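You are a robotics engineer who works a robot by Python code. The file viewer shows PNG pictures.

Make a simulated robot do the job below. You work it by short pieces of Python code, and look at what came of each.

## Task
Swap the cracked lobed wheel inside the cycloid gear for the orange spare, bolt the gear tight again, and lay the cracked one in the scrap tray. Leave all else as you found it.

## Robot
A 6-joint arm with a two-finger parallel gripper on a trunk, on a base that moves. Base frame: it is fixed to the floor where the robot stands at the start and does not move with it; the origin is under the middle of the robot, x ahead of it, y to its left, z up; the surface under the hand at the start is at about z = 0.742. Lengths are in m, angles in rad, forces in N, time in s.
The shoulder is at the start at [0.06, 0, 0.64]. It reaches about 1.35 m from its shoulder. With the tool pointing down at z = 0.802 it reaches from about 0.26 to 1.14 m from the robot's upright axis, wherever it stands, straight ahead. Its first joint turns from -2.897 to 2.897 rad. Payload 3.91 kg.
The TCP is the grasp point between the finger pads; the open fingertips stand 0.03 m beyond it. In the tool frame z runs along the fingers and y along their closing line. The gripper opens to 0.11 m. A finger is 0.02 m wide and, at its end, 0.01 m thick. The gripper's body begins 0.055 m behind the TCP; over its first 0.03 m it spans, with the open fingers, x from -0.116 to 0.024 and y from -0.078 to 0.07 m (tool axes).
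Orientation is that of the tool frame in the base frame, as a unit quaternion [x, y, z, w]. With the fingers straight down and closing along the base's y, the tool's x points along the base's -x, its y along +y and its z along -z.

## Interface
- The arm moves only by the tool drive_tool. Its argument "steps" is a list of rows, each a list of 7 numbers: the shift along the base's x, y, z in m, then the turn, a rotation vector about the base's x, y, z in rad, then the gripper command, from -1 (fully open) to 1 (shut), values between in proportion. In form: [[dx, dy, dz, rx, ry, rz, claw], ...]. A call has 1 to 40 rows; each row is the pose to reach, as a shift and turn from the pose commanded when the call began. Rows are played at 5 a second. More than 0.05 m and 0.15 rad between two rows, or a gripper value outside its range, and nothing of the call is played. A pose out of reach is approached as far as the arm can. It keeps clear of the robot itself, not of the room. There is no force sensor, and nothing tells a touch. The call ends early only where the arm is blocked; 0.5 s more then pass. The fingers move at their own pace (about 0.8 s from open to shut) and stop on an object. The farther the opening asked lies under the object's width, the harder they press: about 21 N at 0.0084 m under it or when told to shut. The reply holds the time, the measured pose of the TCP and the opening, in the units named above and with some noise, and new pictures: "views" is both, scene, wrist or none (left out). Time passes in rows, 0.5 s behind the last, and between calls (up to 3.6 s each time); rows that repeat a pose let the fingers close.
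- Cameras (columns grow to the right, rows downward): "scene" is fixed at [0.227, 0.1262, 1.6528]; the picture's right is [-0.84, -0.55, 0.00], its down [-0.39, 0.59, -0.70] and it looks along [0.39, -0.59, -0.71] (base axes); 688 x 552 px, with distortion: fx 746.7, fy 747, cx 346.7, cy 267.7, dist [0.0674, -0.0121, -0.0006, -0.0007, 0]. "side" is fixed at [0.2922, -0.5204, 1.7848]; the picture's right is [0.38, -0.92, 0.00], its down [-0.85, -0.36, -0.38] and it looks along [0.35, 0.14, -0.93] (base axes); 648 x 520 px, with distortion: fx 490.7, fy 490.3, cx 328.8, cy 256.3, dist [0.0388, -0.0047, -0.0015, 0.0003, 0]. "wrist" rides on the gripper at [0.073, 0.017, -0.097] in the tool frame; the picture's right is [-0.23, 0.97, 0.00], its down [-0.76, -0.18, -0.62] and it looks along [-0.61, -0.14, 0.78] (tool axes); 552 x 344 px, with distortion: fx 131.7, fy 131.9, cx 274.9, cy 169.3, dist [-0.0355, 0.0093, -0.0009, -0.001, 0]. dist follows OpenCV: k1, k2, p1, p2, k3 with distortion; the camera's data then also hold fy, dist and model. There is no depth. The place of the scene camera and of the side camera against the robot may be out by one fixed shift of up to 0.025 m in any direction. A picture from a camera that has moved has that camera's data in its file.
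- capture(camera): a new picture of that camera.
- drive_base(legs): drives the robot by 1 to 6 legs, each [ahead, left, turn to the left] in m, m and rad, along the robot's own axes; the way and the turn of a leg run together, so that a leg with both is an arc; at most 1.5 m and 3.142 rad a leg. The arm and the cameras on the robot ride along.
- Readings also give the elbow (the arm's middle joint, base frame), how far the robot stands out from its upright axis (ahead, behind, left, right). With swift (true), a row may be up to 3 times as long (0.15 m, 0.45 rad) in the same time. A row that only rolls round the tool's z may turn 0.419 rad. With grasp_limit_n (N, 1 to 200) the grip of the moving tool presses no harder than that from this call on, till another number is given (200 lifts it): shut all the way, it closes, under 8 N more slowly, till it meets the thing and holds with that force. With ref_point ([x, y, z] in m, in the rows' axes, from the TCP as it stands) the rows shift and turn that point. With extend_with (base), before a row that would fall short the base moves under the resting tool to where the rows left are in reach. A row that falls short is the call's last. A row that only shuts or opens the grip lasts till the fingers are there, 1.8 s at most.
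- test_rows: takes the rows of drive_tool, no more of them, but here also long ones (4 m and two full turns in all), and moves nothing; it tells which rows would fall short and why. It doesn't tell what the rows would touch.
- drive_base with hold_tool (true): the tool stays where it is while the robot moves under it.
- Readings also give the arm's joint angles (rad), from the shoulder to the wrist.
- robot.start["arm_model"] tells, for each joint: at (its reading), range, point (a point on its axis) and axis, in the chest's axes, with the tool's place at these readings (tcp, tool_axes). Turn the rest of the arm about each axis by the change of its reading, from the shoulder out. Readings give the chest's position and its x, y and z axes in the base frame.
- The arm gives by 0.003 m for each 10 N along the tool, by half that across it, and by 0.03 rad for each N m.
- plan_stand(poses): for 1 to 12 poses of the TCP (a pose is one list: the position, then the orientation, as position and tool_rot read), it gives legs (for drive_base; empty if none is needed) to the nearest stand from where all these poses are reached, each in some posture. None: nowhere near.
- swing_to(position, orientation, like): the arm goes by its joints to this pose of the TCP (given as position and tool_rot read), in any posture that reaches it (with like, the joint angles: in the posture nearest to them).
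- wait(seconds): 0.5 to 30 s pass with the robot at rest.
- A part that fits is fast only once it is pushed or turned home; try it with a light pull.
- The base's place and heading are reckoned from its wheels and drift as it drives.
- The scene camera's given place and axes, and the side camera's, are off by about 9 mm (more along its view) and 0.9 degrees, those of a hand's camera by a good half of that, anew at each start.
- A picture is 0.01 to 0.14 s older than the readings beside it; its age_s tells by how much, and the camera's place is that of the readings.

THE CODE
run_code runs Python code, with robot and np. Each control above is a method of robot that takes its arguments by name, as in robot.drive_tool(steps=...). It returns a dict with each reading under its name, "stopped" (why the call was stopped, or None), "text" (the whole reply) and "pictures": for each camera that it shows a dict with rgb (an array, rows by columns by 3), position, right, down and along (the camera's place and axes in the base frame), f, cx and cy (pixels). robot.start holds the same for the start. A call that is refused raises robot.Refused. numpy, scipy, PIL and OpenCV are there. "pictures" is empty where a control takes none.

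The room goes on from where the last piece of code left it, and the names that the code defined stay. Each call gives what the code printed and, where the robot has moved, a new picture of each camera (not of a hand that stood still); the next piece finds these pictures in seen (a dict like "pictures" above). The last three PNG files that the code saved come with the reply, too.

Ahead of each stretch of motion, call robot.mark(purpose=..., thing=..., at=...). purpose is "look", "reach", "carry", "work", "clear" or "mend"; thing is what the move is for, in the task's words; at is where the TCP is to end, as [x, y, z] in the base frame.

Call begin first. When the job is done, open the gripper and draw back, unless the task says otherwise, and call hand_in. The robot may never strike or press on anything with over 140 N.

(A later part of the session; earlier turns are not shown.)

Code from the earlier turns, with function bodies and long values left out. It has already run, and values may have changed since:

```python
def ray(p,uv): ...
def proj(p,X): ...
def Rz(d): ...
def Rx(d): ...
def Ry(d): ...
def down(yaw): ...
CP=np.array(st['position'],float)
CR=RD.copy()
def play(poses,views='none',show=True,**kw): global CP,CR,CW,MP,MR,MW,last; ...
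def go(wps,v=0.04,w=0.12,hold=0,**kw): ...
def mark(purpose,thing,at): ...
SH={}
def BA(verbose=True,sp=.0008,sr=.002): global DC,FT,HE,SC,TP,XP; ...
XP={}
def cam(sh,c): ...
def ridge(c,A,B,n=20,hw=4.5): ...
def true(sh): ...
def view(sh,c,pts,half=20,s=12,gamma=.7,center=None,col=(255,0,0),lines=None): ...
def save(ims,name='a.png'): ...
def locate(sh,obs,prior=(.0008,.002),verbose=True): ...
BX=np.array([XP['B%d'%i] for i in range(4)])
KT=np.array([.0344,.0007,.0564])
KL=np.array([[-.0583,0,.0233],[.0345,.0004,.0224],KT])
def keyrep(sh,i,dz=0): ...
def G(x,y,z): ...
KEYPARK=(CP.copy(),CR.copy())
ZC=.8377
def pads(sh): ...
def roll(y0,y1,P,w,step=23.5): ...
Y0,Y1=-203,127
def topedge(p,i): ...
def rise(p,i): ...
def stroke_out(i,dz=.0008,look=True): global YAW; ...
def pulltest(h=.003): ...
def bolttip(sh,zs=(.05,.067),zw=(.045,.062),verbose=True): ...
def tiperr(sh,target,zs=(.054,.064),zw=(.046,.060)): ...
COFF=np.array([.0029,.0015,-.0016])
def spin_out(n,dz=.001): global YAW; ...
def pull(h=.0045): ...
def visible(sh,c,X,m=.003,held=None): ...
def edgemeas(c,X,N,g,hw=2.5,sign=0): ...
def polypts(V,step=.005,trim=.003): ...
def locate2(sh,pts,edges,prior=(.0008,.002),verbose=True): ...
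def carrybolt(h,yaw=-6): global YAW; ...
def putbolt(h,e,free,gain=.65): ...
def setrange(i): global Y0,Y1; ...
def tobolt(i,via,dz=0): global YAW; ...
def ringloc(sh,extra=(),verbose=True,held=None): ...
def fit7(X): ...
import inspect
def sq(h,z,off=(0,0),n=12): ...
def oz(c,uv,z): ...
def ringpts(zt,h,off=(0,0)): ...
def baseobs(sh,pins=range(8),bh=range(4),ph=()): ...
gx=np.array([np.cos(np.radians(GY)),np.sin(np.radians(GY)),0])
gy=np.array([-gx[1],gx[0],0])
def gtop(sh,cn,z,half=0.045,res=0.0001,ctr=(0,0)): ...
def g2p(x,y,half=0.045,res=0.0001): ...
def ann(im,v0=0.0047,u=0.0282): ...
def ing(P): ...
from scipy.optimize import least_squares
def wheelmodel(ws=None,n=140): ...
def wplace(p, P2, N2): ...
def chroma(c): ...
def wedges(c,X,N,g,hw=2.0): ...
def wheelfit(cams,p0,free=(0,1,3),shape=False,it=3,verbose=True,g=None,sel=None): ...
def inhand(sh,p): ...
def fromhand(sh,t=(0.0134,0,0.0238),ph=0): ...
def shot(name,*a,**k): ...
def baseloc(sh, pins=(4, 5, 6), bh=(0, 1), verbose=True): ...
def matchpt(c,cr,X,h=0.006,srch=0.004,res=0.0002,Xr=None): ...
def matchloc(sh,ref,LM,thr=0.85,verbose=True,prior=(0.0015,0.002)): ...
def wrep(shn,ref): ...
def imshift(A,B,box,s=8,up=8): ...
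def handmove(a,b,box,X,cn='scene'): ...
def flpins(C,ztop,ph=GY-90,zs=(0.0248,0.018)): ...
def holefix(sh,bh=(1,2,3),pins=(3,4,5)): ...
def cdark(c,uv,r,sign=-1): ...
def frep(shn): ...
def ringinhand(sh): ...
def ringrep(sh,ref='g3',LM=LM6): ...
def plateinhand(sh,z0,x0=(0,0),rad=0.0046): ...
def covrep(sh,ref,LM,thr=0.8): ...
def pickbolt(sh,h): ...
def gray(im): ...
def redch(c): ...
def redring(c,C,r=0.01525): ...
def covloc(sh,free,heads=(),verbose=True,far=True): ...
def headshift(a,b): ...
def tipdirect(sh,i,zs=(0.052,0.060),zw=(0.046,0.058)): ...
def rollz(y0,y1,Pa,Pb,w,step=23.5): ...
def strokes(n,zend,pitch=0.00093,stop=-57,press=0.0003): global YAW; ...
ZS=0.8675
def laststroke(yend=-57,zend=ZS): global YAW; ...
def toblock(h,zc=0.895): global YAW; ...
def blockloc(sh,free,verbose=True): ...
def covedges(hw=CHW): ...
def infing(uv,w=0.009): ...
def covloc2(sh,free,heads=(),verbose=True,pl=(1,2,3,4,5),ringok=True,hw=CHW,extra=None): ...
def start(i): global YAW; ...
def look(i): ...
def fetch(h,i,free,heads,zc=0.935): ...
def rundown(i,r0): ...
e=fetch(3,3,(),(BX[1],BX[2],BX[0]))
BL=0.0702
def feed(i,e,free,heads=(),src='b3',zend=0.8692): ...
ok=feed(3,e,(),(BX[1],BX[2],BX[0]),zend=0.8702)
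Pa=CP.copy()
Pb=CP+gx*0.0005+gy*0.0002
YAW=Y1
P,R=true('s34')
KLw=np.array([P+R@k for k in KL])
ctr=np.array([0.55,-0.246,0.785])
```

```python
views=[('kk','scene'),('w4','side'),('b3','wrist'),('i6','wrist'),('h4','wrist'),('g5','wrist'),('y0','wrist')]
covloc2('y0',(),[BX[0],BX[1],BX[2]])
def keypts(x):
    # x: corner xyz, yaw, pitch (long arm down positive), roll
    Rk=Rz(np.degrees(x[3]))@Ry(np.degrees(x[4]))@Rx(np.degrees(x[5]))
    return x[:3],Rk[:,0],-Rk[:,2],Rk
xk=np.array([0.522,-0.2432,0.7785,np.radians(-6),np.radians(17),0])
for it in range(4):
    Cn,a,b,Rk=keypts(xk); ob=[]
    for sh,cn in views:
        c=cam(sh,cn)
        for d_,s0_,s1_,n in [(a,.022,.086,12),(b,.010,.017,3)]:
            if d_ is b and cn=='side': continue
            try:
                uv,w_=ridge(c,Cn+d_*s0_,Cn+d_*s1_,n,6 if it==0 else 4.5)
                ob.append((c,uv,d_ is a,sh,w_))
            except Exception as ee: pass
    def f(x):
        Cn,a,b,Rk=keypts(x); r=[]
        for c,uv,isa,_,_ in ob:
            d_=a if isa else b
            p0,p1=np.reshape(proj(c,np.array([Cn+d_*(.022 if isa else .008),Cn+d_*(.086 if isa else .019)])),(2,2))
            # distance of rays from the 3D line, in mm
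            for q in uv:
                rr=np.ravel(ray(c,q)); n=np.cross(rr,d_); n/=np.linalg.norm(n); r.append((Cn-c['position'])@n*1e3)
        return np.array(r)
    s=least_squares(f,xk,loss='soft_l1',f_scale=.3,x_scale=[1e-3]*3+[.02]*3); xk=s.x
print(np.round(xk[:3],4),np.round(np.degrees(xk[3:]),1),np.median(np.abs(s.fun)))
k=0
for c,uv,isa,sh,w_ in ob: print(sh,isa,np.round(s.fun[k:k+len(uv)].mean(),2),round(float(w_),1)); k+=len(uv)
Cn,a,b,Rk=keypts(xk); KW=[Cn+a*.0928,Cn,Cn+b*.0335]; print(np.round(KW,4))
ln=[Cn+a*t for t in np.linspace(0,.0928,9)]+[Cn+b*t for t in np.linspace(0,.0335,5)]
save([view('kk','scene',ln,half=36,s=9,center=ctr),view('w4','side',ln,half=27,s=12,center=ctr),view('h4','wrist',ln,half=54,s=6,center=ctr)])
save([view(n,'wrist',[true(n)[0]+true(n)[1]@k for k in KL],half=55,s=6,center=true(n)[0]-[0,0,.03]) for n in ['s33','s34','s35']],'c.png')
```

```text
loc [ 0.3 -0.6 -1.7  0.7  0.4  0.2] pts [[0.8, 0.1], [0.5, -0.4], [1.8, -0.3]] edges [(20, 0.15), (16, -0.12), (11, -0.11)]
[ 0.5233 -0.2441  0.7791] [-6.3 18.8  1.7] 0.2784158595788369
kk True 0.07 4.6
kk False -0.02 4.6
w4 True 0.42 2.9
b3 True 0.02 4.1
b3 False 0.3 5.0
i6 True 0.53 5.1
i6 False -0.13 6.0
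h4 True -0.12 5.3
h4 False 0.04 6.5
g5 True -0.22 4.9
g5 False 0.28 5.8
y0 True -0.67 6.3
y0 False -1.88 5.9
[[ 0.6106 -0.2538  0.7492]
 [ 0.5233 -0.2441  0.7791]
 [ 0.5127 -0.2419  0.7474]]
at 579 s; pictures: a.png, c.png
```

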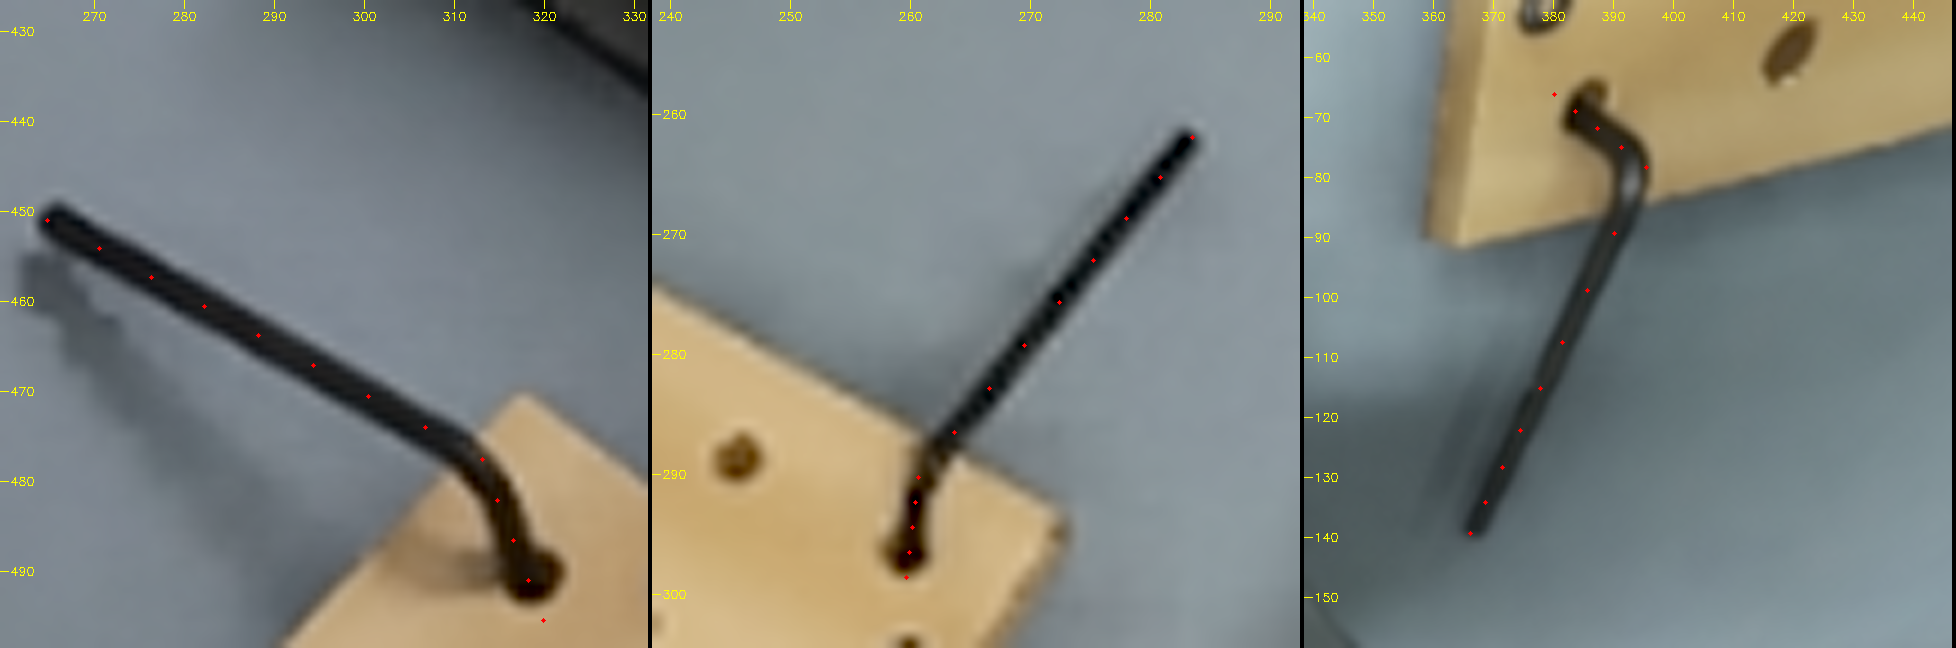

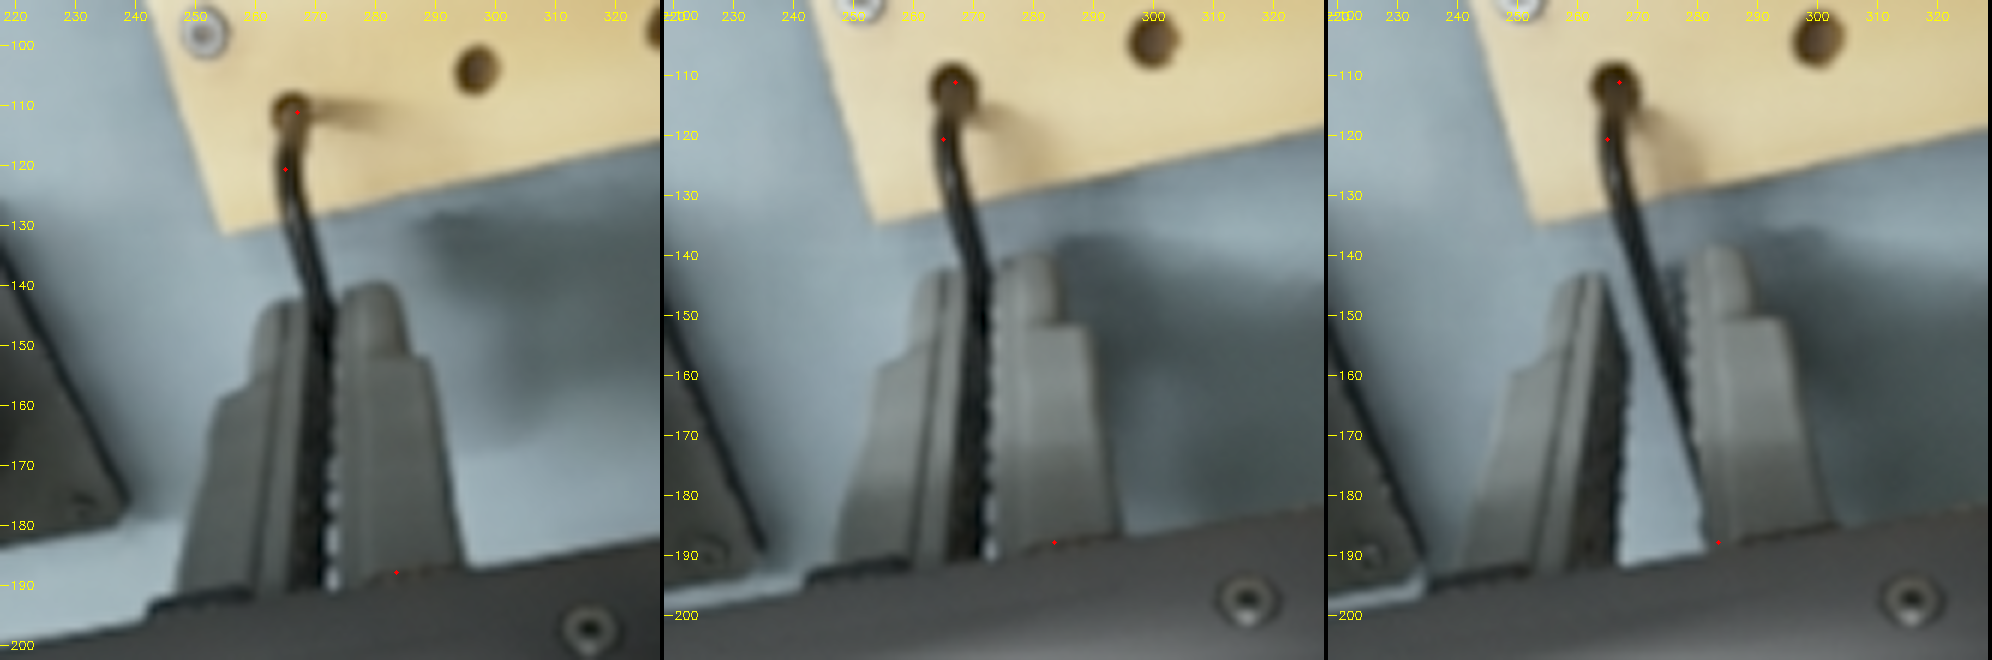

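```python
def kpose(xk,pitch_off=0.55):
    Rk=Rz(np.degrees(xk[3]))@Ry(np.degrees(xk[4])-pitch_off)@down(0)
    return xk[:3]-Rk@np.array([0.0345,0.0,0.0224]),Rk
TK,QK=kpose(xk); print(TK,np.round(QK,3))
mark('clear','bolts',CP+[0,0,.02])
mark('reach','hex key',TK)
P0=CP.copy()
KOFF=np.array([0.0028,0.002,-0.0015])
go([(P0+[0,0,.011],down(-54),0.016,0.012),
    (P0+[0,0.035,.02],Ry(3)@down(-42),0.016,0.025),
    (TK+KOFF-QK[:,2]*0.05+[0,-.01,0.005],Rz(-3)@QK,0.016,0.03),
    (TK+KOFF-QK[:,2]*0.016,QK,0.016,0.012)],w=0.14,hold=1)
YAW=-6.3
shot('y1',5)
BUSY={'P0'}
def ploc(sh,pl=(1,2,3,4,5,6,7)):
    TP.pop(sh,None)
    for it in range(2):
        c=cam(sh,'wrist'); obs=[]
        for k in pl:
            X=XP['P%d'%k]; uv=np.ravel(proj(c,X)); d=np.linalg.norm(X-c['position'])
            if not(10<uv[0]<540 and 10<uv[1]<330) or infing(uv,SH[sh]['MW'])[0]: continue
            obs.append((X,cdark(c,uv,0.0062*c['f']/d),0.3))
        TP.pop(sh,None); locate(sh,obs,prior=(0.0012,0.002),verbose=it==1)
ploc('y1')
P,R=true('y1'); print(np.round(R.T@(Cn-P)*1e3,1),np.round((CP-P)*1e3,1))
c=cam('y1','wrist'); uv,w_=ridge(c,Cn+a*.008,Cn+a*.05,8,5)
print([round(float((Cn-c['position'])@(lambda n:n/np.linalg.norm(n))(np.cross(np.ravel(ray(c,q)),a))*1e3),2) for q in uv])
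save([view('y1','wrist',ln,half=55,s=8,center=TK-[0,0,.02]),view('y1','scene',ln,half=45,s=10,center=ctr)])
```

```text
[ 0.5628 -0.2485  0.7896] [[-0.944  0.11  -0.311]
 [ 0.105  0.994  0.035]
 [ 0.313  0.    -0.95 ]]
t 581.4 pos [ 0.5676 -0.2478  0.8045] err mm [-3.  -0.8  1.2] rot mrad [-1.  1.  1.] w 0.0155 q [0.419, 0.126, 0.0, 1.943, -0.098, 1.377, -0.274]
locate [-0.2 -0.5  0.6  0.   0.4 -0.7] res [[-0.1, 0.0], [-0.0, -0.0], [-0.3, -0.0], [0.0, 0.0], [-0.1, -0.1], [0.0, -0.2], [0.5, 0.2]]
[33.4 -0.6 38.4] [ 3.7  1.3 -1.8]
[0.05, 0.07, -0.03, -0.1, -0.02, 0.18, 0.65, 0.48]
at 581 s; pictures: scene, wrist, side, a.png
```

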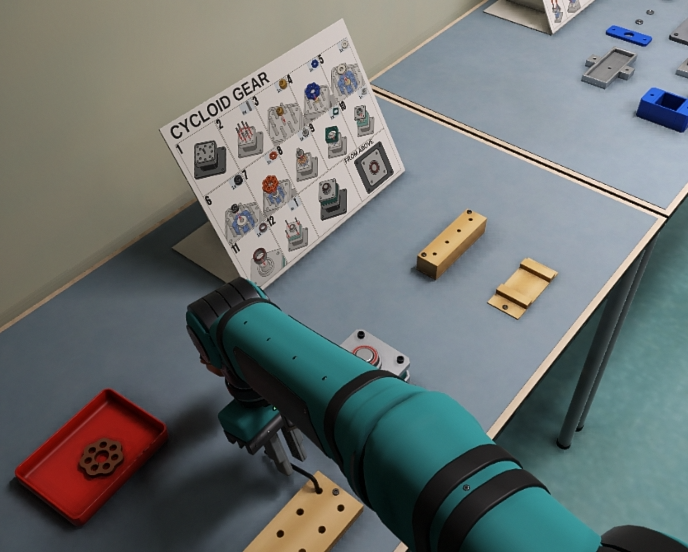

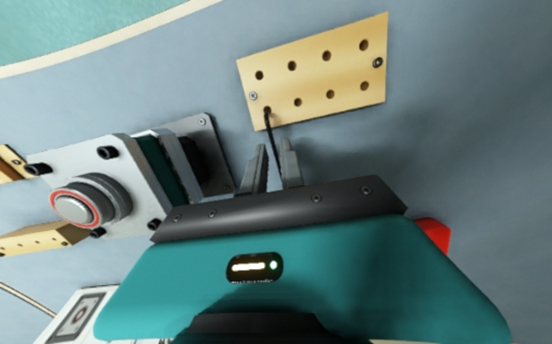

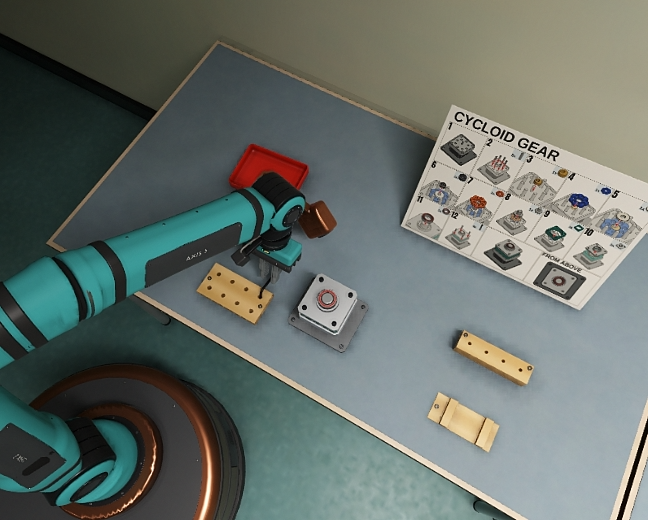

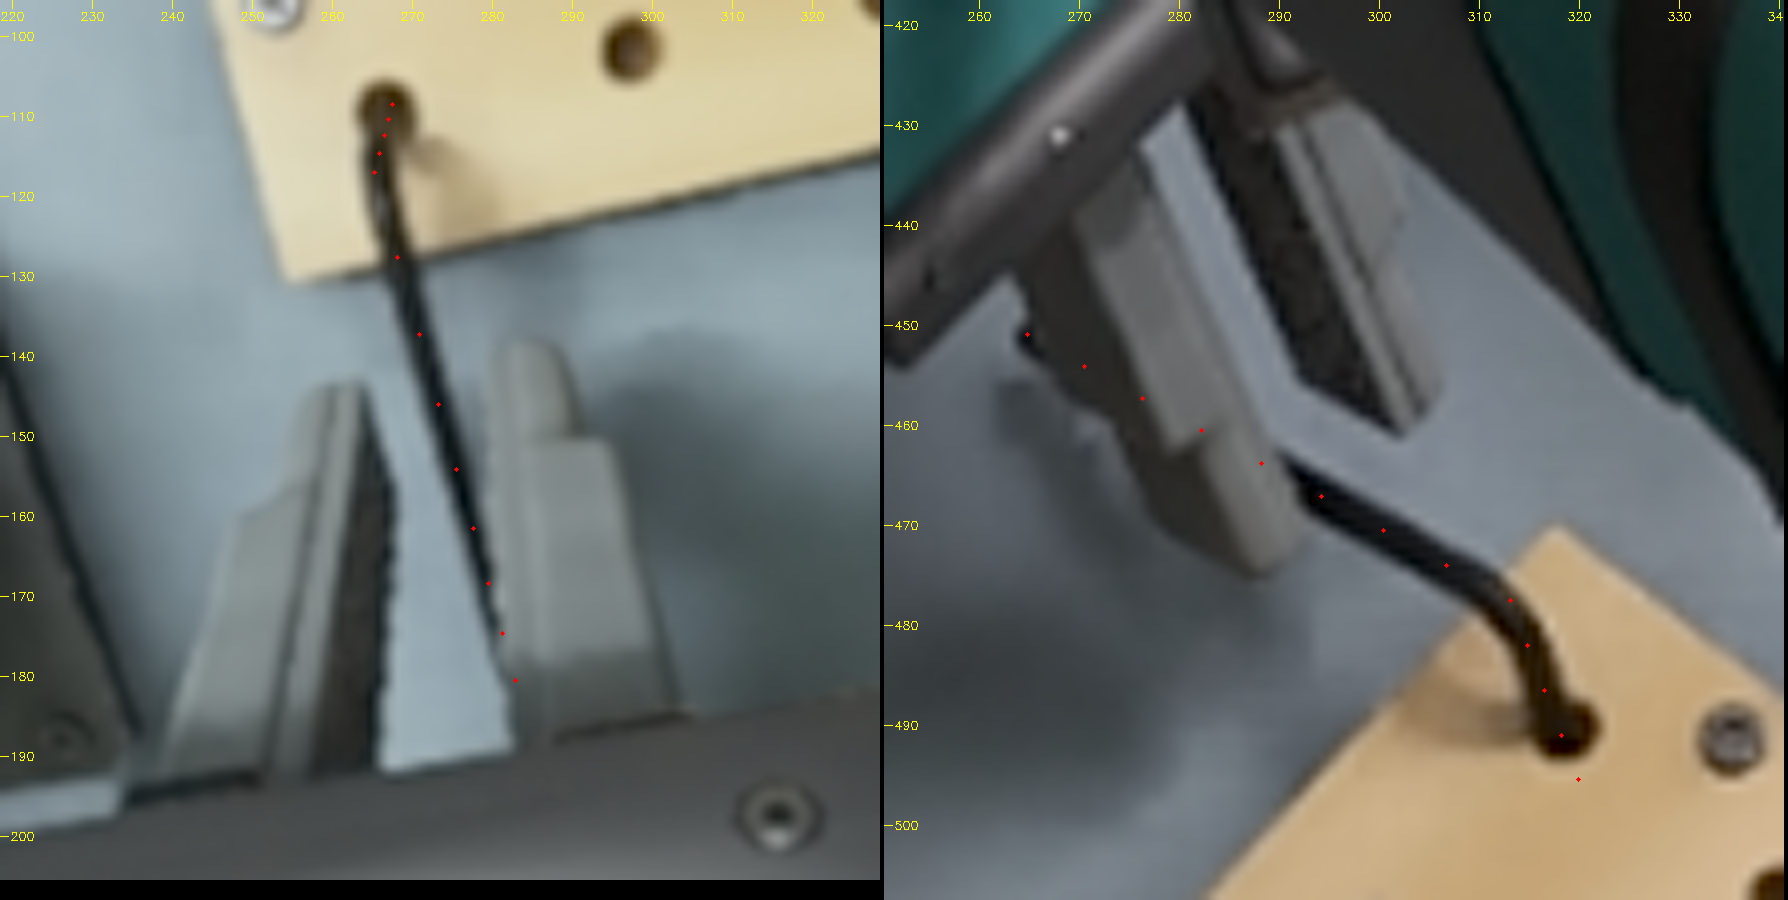

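```python
P1=CP+CR@np.array([-0.0009,-0.0004,0.0160])
go([(P1,CR,0.012)],v=0.006,show=False)
play([(P1,CR,0.0),(P1,CR,0.0)])
shot('y2',4,('wrist','scene'))
assert 0.0033<MW<0.005
mark('carry','hex key',BX[3]+[0,0,.06])
KY=-6
BTOP=[b+[0,0,.0025] for b in BX]
def keyhand(i,yaw,h): return BTOP[i]+[0,0,h]-down(yaw)@KT+np.array([0.0033,0.0017,-0.0016])
A=keyhand(3,KY,0.005)
go([(P1-CR[:,2]*0.016,CR,0.0,0.008),
    (P1+np.array([0.012,-.004,.06]),Rz(-6)@Ry(10)@down(0),0.0,0.03),
    (np.array([0.60,-0.285,0.915]),down(KY),0.0,0.04),
    (A+np.array([0,0.004,.011]),down(KY),0.0,0.03),
    (A,down(KY),0.0,0.006)],hold=1)
YAW=KY
shot('y3',6)
covloc2('y3',(),[BX[0],BX[1],BX[2]])
keyrep('y3',3)
print(imshift(cam('s33','wrist')['rgb'],cam('y3','wrist')['rgb'],(259,118,276,140),s=3))
```

```text
t 583.4 pos [ 0.5637 -0.2473  0.7883] err mm [-2.7 -0.4  0.5] rot mrad [ 1.  3. -1.] w 0.0042 q [0.422, 0.133, 0.0, 1.967, -0.099, 1.349, -0.276]
t 586.2 pos [ 0.6137 -0.3648  0.9049] err mm [-1.3  0.3  2.3] rot mrad [ 0.  0. -1.] w 0.0041 q [0.585, 0.126, 0.0, 1.731, 0.0, 1.281, -0.48]
loc [-1.6 -0.5 -0.4  0.7  1.7 -0.2] pts [[0.9, 0.8], [8.7, 2.4], [1.8, 6.4], [0.9, 1.1]] edges [(20, 0.25), (19, 0.03), (20, -0.34), (20, -0.14)]
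tip - bolt top mm [-0.5  1.   5.1]
scene leg seen off model mm 0.69 along [0.81 0.58 0.01] w 4.1
wrist leg seen off model mm 0.23 along [0.56 0.83 0.01] w 5.3
(array([ 0.   , -1.125]), 0.93)
at 586 s; pictures: scene, wrist, side, a.png
```

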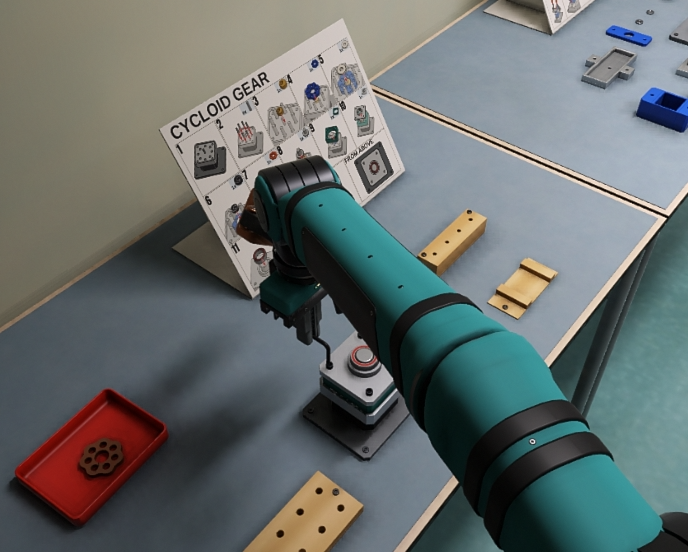

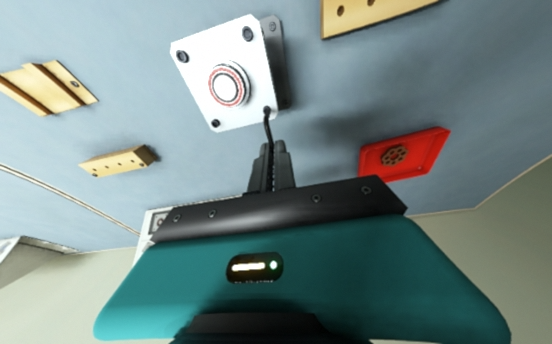

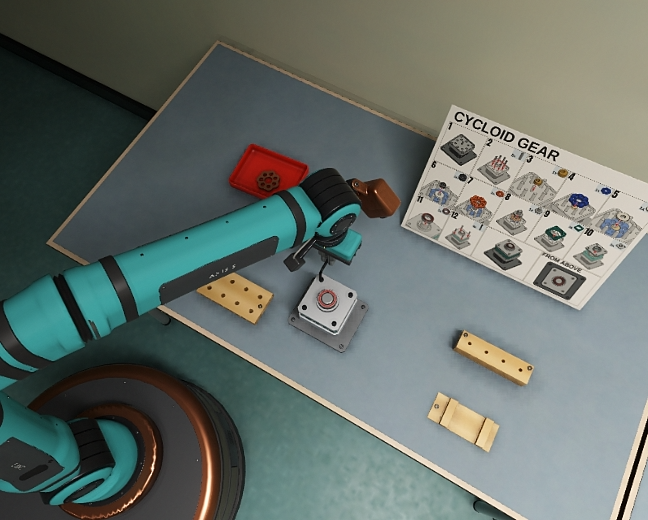

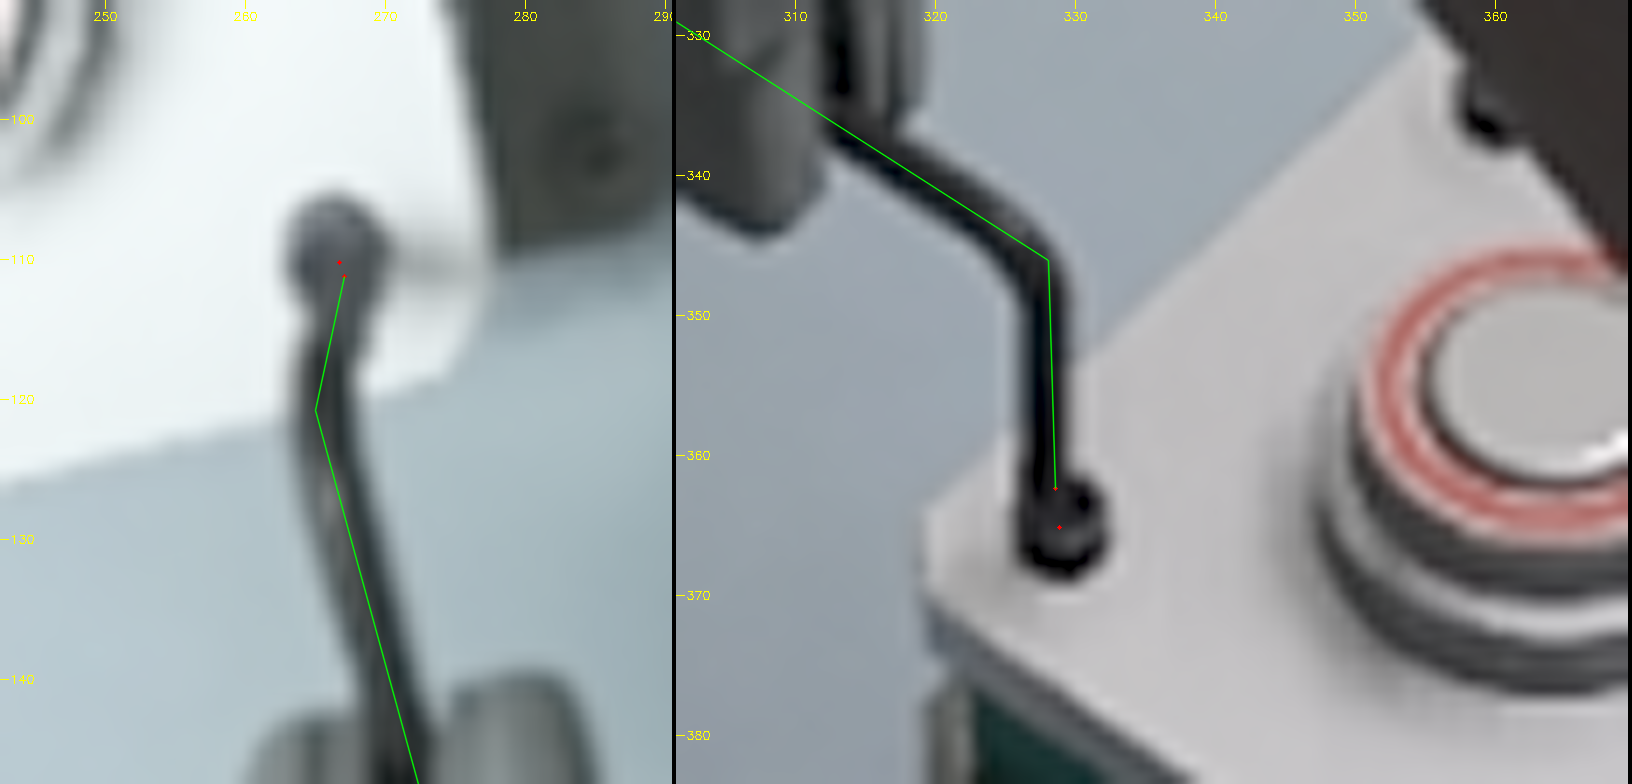

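```python
def fitkey(sh,xk0,cns=('scene','side','wrist'),arm={'scene':(.009,.021),'side':(.008,.020),'wrist':(.009,.022)},leg={'scene':(.011,.025),'side':(.010,.022)},verbose=True):
    xk=np.array(xk0,float); x0=xk.copy()
    for it in range(3):
        Cn,a,b,Rk=keypts(xk); ob=[]
        for cn in cns:
            c=cam(sh,cn)
            for isa,D in [(True,arm),(False,leg)]:
                if cn not in D: continue
                d_=a if isa else b
                uv,w_=ridge(c,Cn+d_*D[cn][0],Cn+d_*D[cn][1],6,4.5 if cn=='wrist' else 3.8); ob.append((c,uv,isa,cn,w_))
        def f(x):
            Cn,a,b,Rk=keypts(x); r=[]
            for c,uv,isa,cn,_ in ob:
                d_=a if isa else b
                for q in uv:
                    rr=np.ravel(ray(c,q)); n=np.cross(rr,d_); n/=np.linalg.norm(n); r.append((Cn-c['position'])@n*1e3/(2 if cn=='side' else 1))
            return np.r_[r,(x[:3]-x0[:3])/.006,(x[3:]-x0[3:])/np.array([.02,.06,.06])]
        s=least_squares(f,xk,loss='soft_l1',f_scale=.3,x_scale=[1e-3]*3+[.02]*3); xk=s.x
    if verbose: print([(cn,isa,round(float(s.fun[6*k:6*k+6].mean()),2),round(float(w_),1)) for k,(c,uv,isa,cn,w_) in enumerate(ob)],np.round(np.degrees(xk[3:]),1))
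    return xk
covloc2('y3',(),[BX[0],BX[3]])
P,R=true('y3')
xk=fitkey('y3',np.r_[P+R@KL[1],np.radians(YAW),0.01,0])
Cn,a,b,Rk=keypts(xk); tip=Cn+b*0.034
print('corner in tool',np.round(R.T@(Cn-P)*1e3,2),'tip in tool',np.round(R.T@(tip-P)*1e3,2),'tip-bolt',np.round((tip-BTOP[3])*1e3,2),'cmd-true',np.round((CP-P)*1e3,1))
ln=[Cn+a*t for t in np.linspace(0,.03,5)]+[Cn+b*t for t in np.linspace(0,.034,5)]+BTOP
save([view('y3','wrist',ln,half=24,s=13,center=Cn),view('y3','scene',ln,half=20,s=15,center=Cn-[0,0,.012]),view('y3','side',ln,half=15,s=20,center=Cn-[0,0,.012])])
```

```text
loc [-1.7 -0.5 -0.5  0.5  1.3  0.3] pts [[1.1, 1.0], [-0.4, -1.6], [1.4, 1.8]] edges [(20, 0.11), (19, 0.1), (20, -0.27), (20, -0.19)]
[('scene', True, -0.08, 4.3), ('scene', False, -0.02, 4.1), ('side', True, 0.04, 3.0), ('side', False, -0.07, 2.8), ('wrist', True, -0.12, 5.2)] [-6.2 -0.1  2.5]
corner in tool [33.9   0.4  22.21] tip in tool [33.82  1.87 56.18] tip-bolt [0.12 2.06 5.29] cmd-true [ 3.8  0.7 -1.6]
at 586 s; pictures: a.png
```

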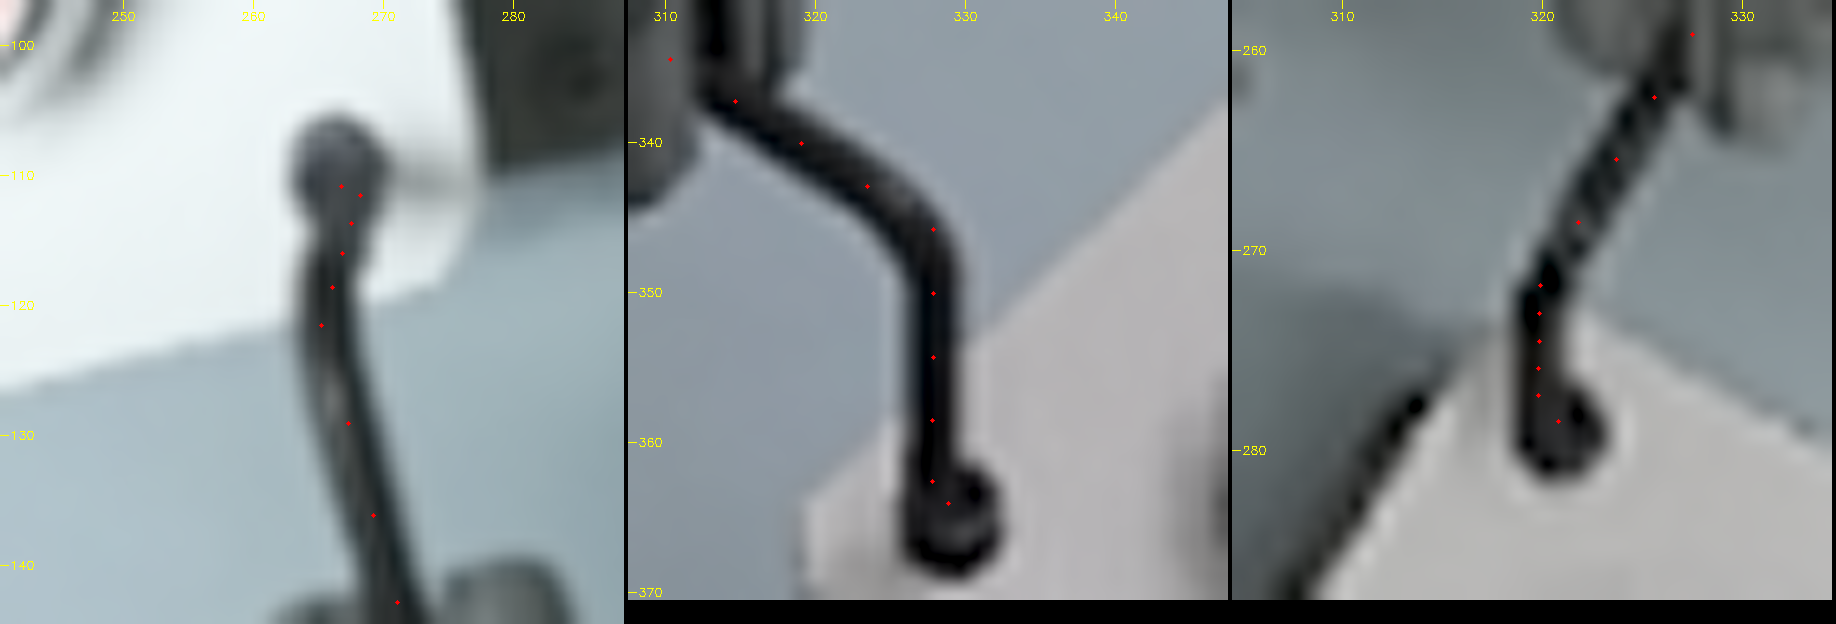

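```python
KT=np.array([0.0338,0.0016,0.0562]); KL=np.array([[-0.0589,0.0,0.0222],[0.0339,0.0004,0.0222],KT])
def legerr(sh,i,cns=('scene','side','wrist'),heads=None,verbose=True,loc=True):
    if loc: covloc2(sh,(),heads if heads is not None else [],verbose=False)
    P,R=true(sh); Cn=P+R@KL[1]; tip=P+R@KT; b=(tip-Cn)/np.linalg.norm(tip-Cn)
    rows=[];rhs=[];info=[]
    for cn,rng,sg in [('scene',(.012,.025),.25),('side',(.010,.021),.5)]:
        if cn not in cns: continue
        c=cam(sh,cn)
        try: uv,w_=ridge(c,Cn+b*rng[0],Cn+b*rng[1],6,3.8)
        except Exception: continue
        ds=[]
        for q in uv:
            rr=np.ravel(ray(c,q)); n=np.cross(rr,b); n/=np.linalg.norm(n); ds.append((c['position']-Cn)@n*1e3)
        okw=(3.3<w_<5.2) if cn=='scene' else (2.3<w_<3.6)
        info.append((cn,round(float(np.mean(ds)),2),round(float(np.std(ds)),2),round(float(w_),1),okw))
        if okw and np.std(ds)<.35: rows.append(n[:2]/sg); rhs.append(np.mean(ds)/sg)
    rows+=[np.array([1,0])/.35,np.array([0,1])/.35]; rhs+=[0,0]
    d=np.linalg.lstsq(np.array(rows),np.array(rhs),rcond=None)[0]
    e=(tip-BTOP[i])*1e3; e2=e.copy(); e2[:2]+=d
    if verbose: print(sh,'tip-bolt by hand',np.round(e,2),'fused',np.round(e2,2),info,'cmd-true',np.round((SH[sh]['CP']-P)*1e3,1),'cmd-MP',np.round((SH[sh]['CP']-SH[sh]['MP'])*1e3,1),'w',SH[sh]['MW'])
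    return e2*1e-3
def keyview(sh,i):
    P,R=true(sh); Cn=P+R@KL[1]; tip=P+R@KT; ln=[Cn,tip,BTOP[i]]
    save([view(sh,'wrist',ln,half=24,s=13,center=Cn),view(sh,'scene',ln,half=20,s=15,center=Cn-[0,0,.012])]+([view(sh,'side',ln,half=15,s=20,center=Cn-[0,0,.012])] if 'side' in SH[sh] else []))
e=legerr('y3',3,heads=[BX[0],BX[3]])
P1=CP+np.array([-0.7*e[0],-0.7*e[1],-0.0032])
go([(P1,CR,0.0)],v=0.002)
shot('y4',6); e=legerr('y4',3,heads=[BX[0]]); keyview('y4',3)
```

```text
y3 tip-bolt by hand [0.11 1.79 5.27] fused [0.13 1.9  5.27] [('scene', 0.11, 0.08, 4.1, np.True_), ('side', 0.26, 0.05, 2.8, np.True_)] cmd-true [ 3.8  0.7 -1.6] cmd-MP [ 1.3 -0.3 -2.3] w 0.0041
t 587.0 pos [ 0.6139 -0.3656  0.9006] err mm [-1.1  0.9  1.2] rot mrad [ 0.  0. -1.] w 0.0041 q [0.586, 0.129, 0.0, 1.733, 0.002, 1.278, -0.482]
y4 tip-bolt by hand [0.23 0.01 2.33] fused [0.23 0.16 2.33] [('scene', 0.12, 0.08, 4.0, np.True_), ('side', 0.4, 0.07, 2.7, np.True_)] cmd-true [ 3.6  1.4 -1.9] cmd-MP [ 1.1 -0.9 -1.2] w 0.0041
at 587 s; pictures: scene, wrist, side, a.png
```

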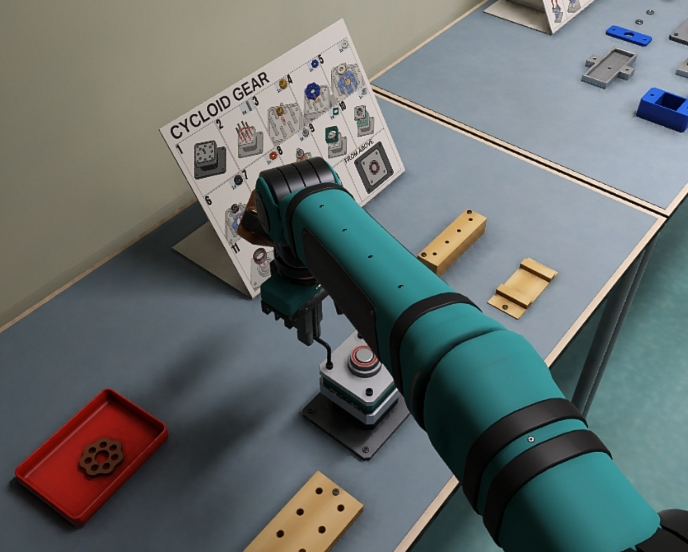

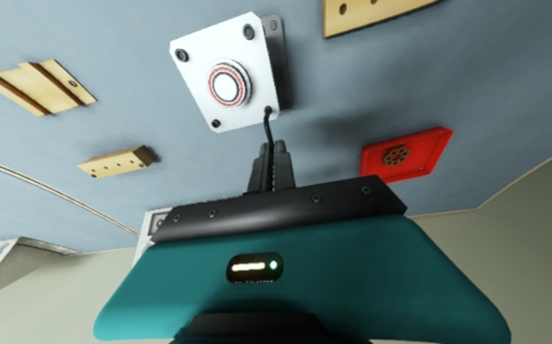

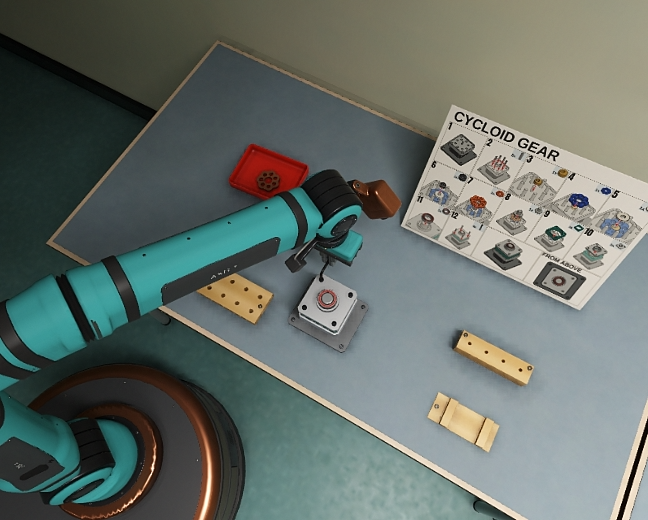

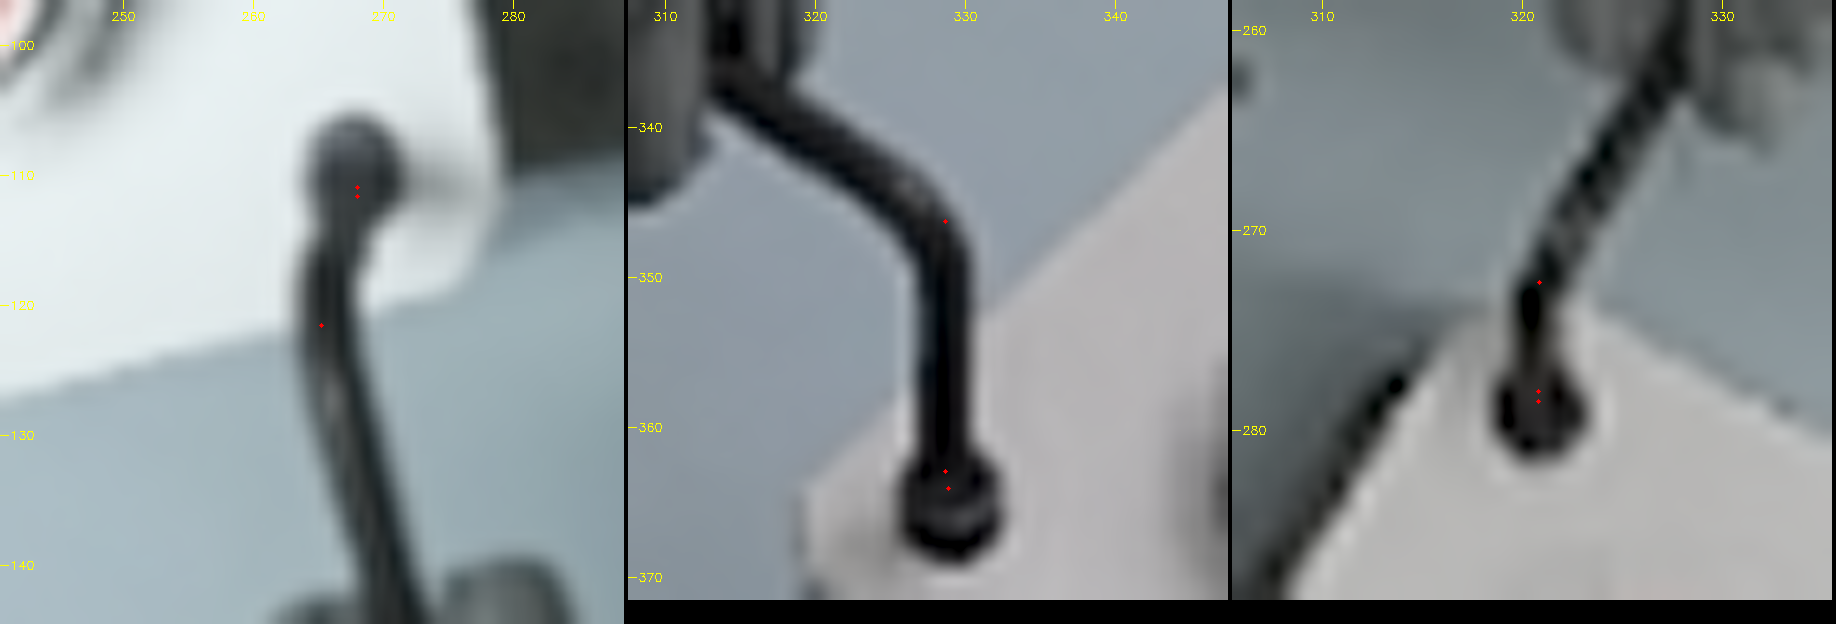

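```python
mark('work','bolts',np.r_[(CP-COFF)[:2],0.895])
P1=CP+np.array([-0.0001,0,0]); P1[2]=0.8933
go([(P1,CR,0.0)],v=0.002)
shot('y5',6); e=legerr('y5',3,heads=[BX[0]]); keyview('y5',3)
def keyshift(a,b): return imshift(cam(a,'wrist')['rgb'],cam(b,'wrist')['rgb'],(259,122,276,140),s=4)
print(keyshift('y4','y5'))
def keyrel(sh):
    # key against the hand from the wrist view alone: sideways offset (mm) of the long arm 9..22 mm from the corner
    P,R=true(sh); c=cam(sh,'wrist'); Cn=P+R@KL[1]; a=-R[:,0]
    uv,w_=ridge(c,Cn+a*.007,Cn+a*.020,6,4.5); out=[]
    for q in uv:
        rr=R.T@np.ravel(ray(c,q)); o=R.T@(c['position']-P); t=(KL[1][2]-o[2])/rr[2]; out.append((o+t*rr)[:2])
    out=np.array(out)*1e3; k=np.polyfit(out[:,0],out[:,1],1)
    return round(float(np.polyval(k,21)),2),round(float(np.degrees(k[0])),1)
print([(n,keyrel(n)) for n in ['y3','y4','y5']])
print([(n,keyrel(n),SH[n]['MW']) for n in ['s13','s14','s15','s16','s17','s18','s19','s20','s21','s22','s23']])
```

```text
t 588.4 pos [ 0.6122 -0.3673  0.8975] err mm [-2.7 -0.8  4.2] rot mrad [ 2. -0. -1.] w 0.0042 q [0.588, 0.133, 0.0, 1.737, 0.002, 1.271, -0.482]
y5 tip-bolt by hand [ 0.72 -0.45 -2.11] fused [ 0.58 -0.28 -2.11] [('scene', -0.06, 0.08, 3.9, np.True_), ('side', 0.67, 0.07, 3.0, np.True_)] cmd-true [ 3.   1.8 -3.6] cmd-MP [ 2.7  0.8 -4.2] w 0.0042
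(array([0.125, 0.625]), 0.999)
[('y3', (0.28, 0.7)), ('y4', (0.29, 0.8)), ('y5', (0.24, 0.5))]
[('s13', (0.14, -0.6), 0.0039), ('s14', (-0.03, -2.6), 0.0039), ('s15', (-0.1, -1.8), 0.0039), ('s16', (0.07, -2.1), 0.0039), ('s17', (0.25, -2.0), 0.0039), ('s18', (0.25, -0.1), 0.0039), ('s19', (0.21, -0.4), 0.0039), ('s20', (0.27, 0.1), 0.0039), ('s21', (0.27, 0.1), 0.0039), ('s22', (0.33, 0.2), 0.0039), ('s23', (0.09, -0.8), 0.0039)]
at 588 s; pictures: scene, wrist, side, a.png
```

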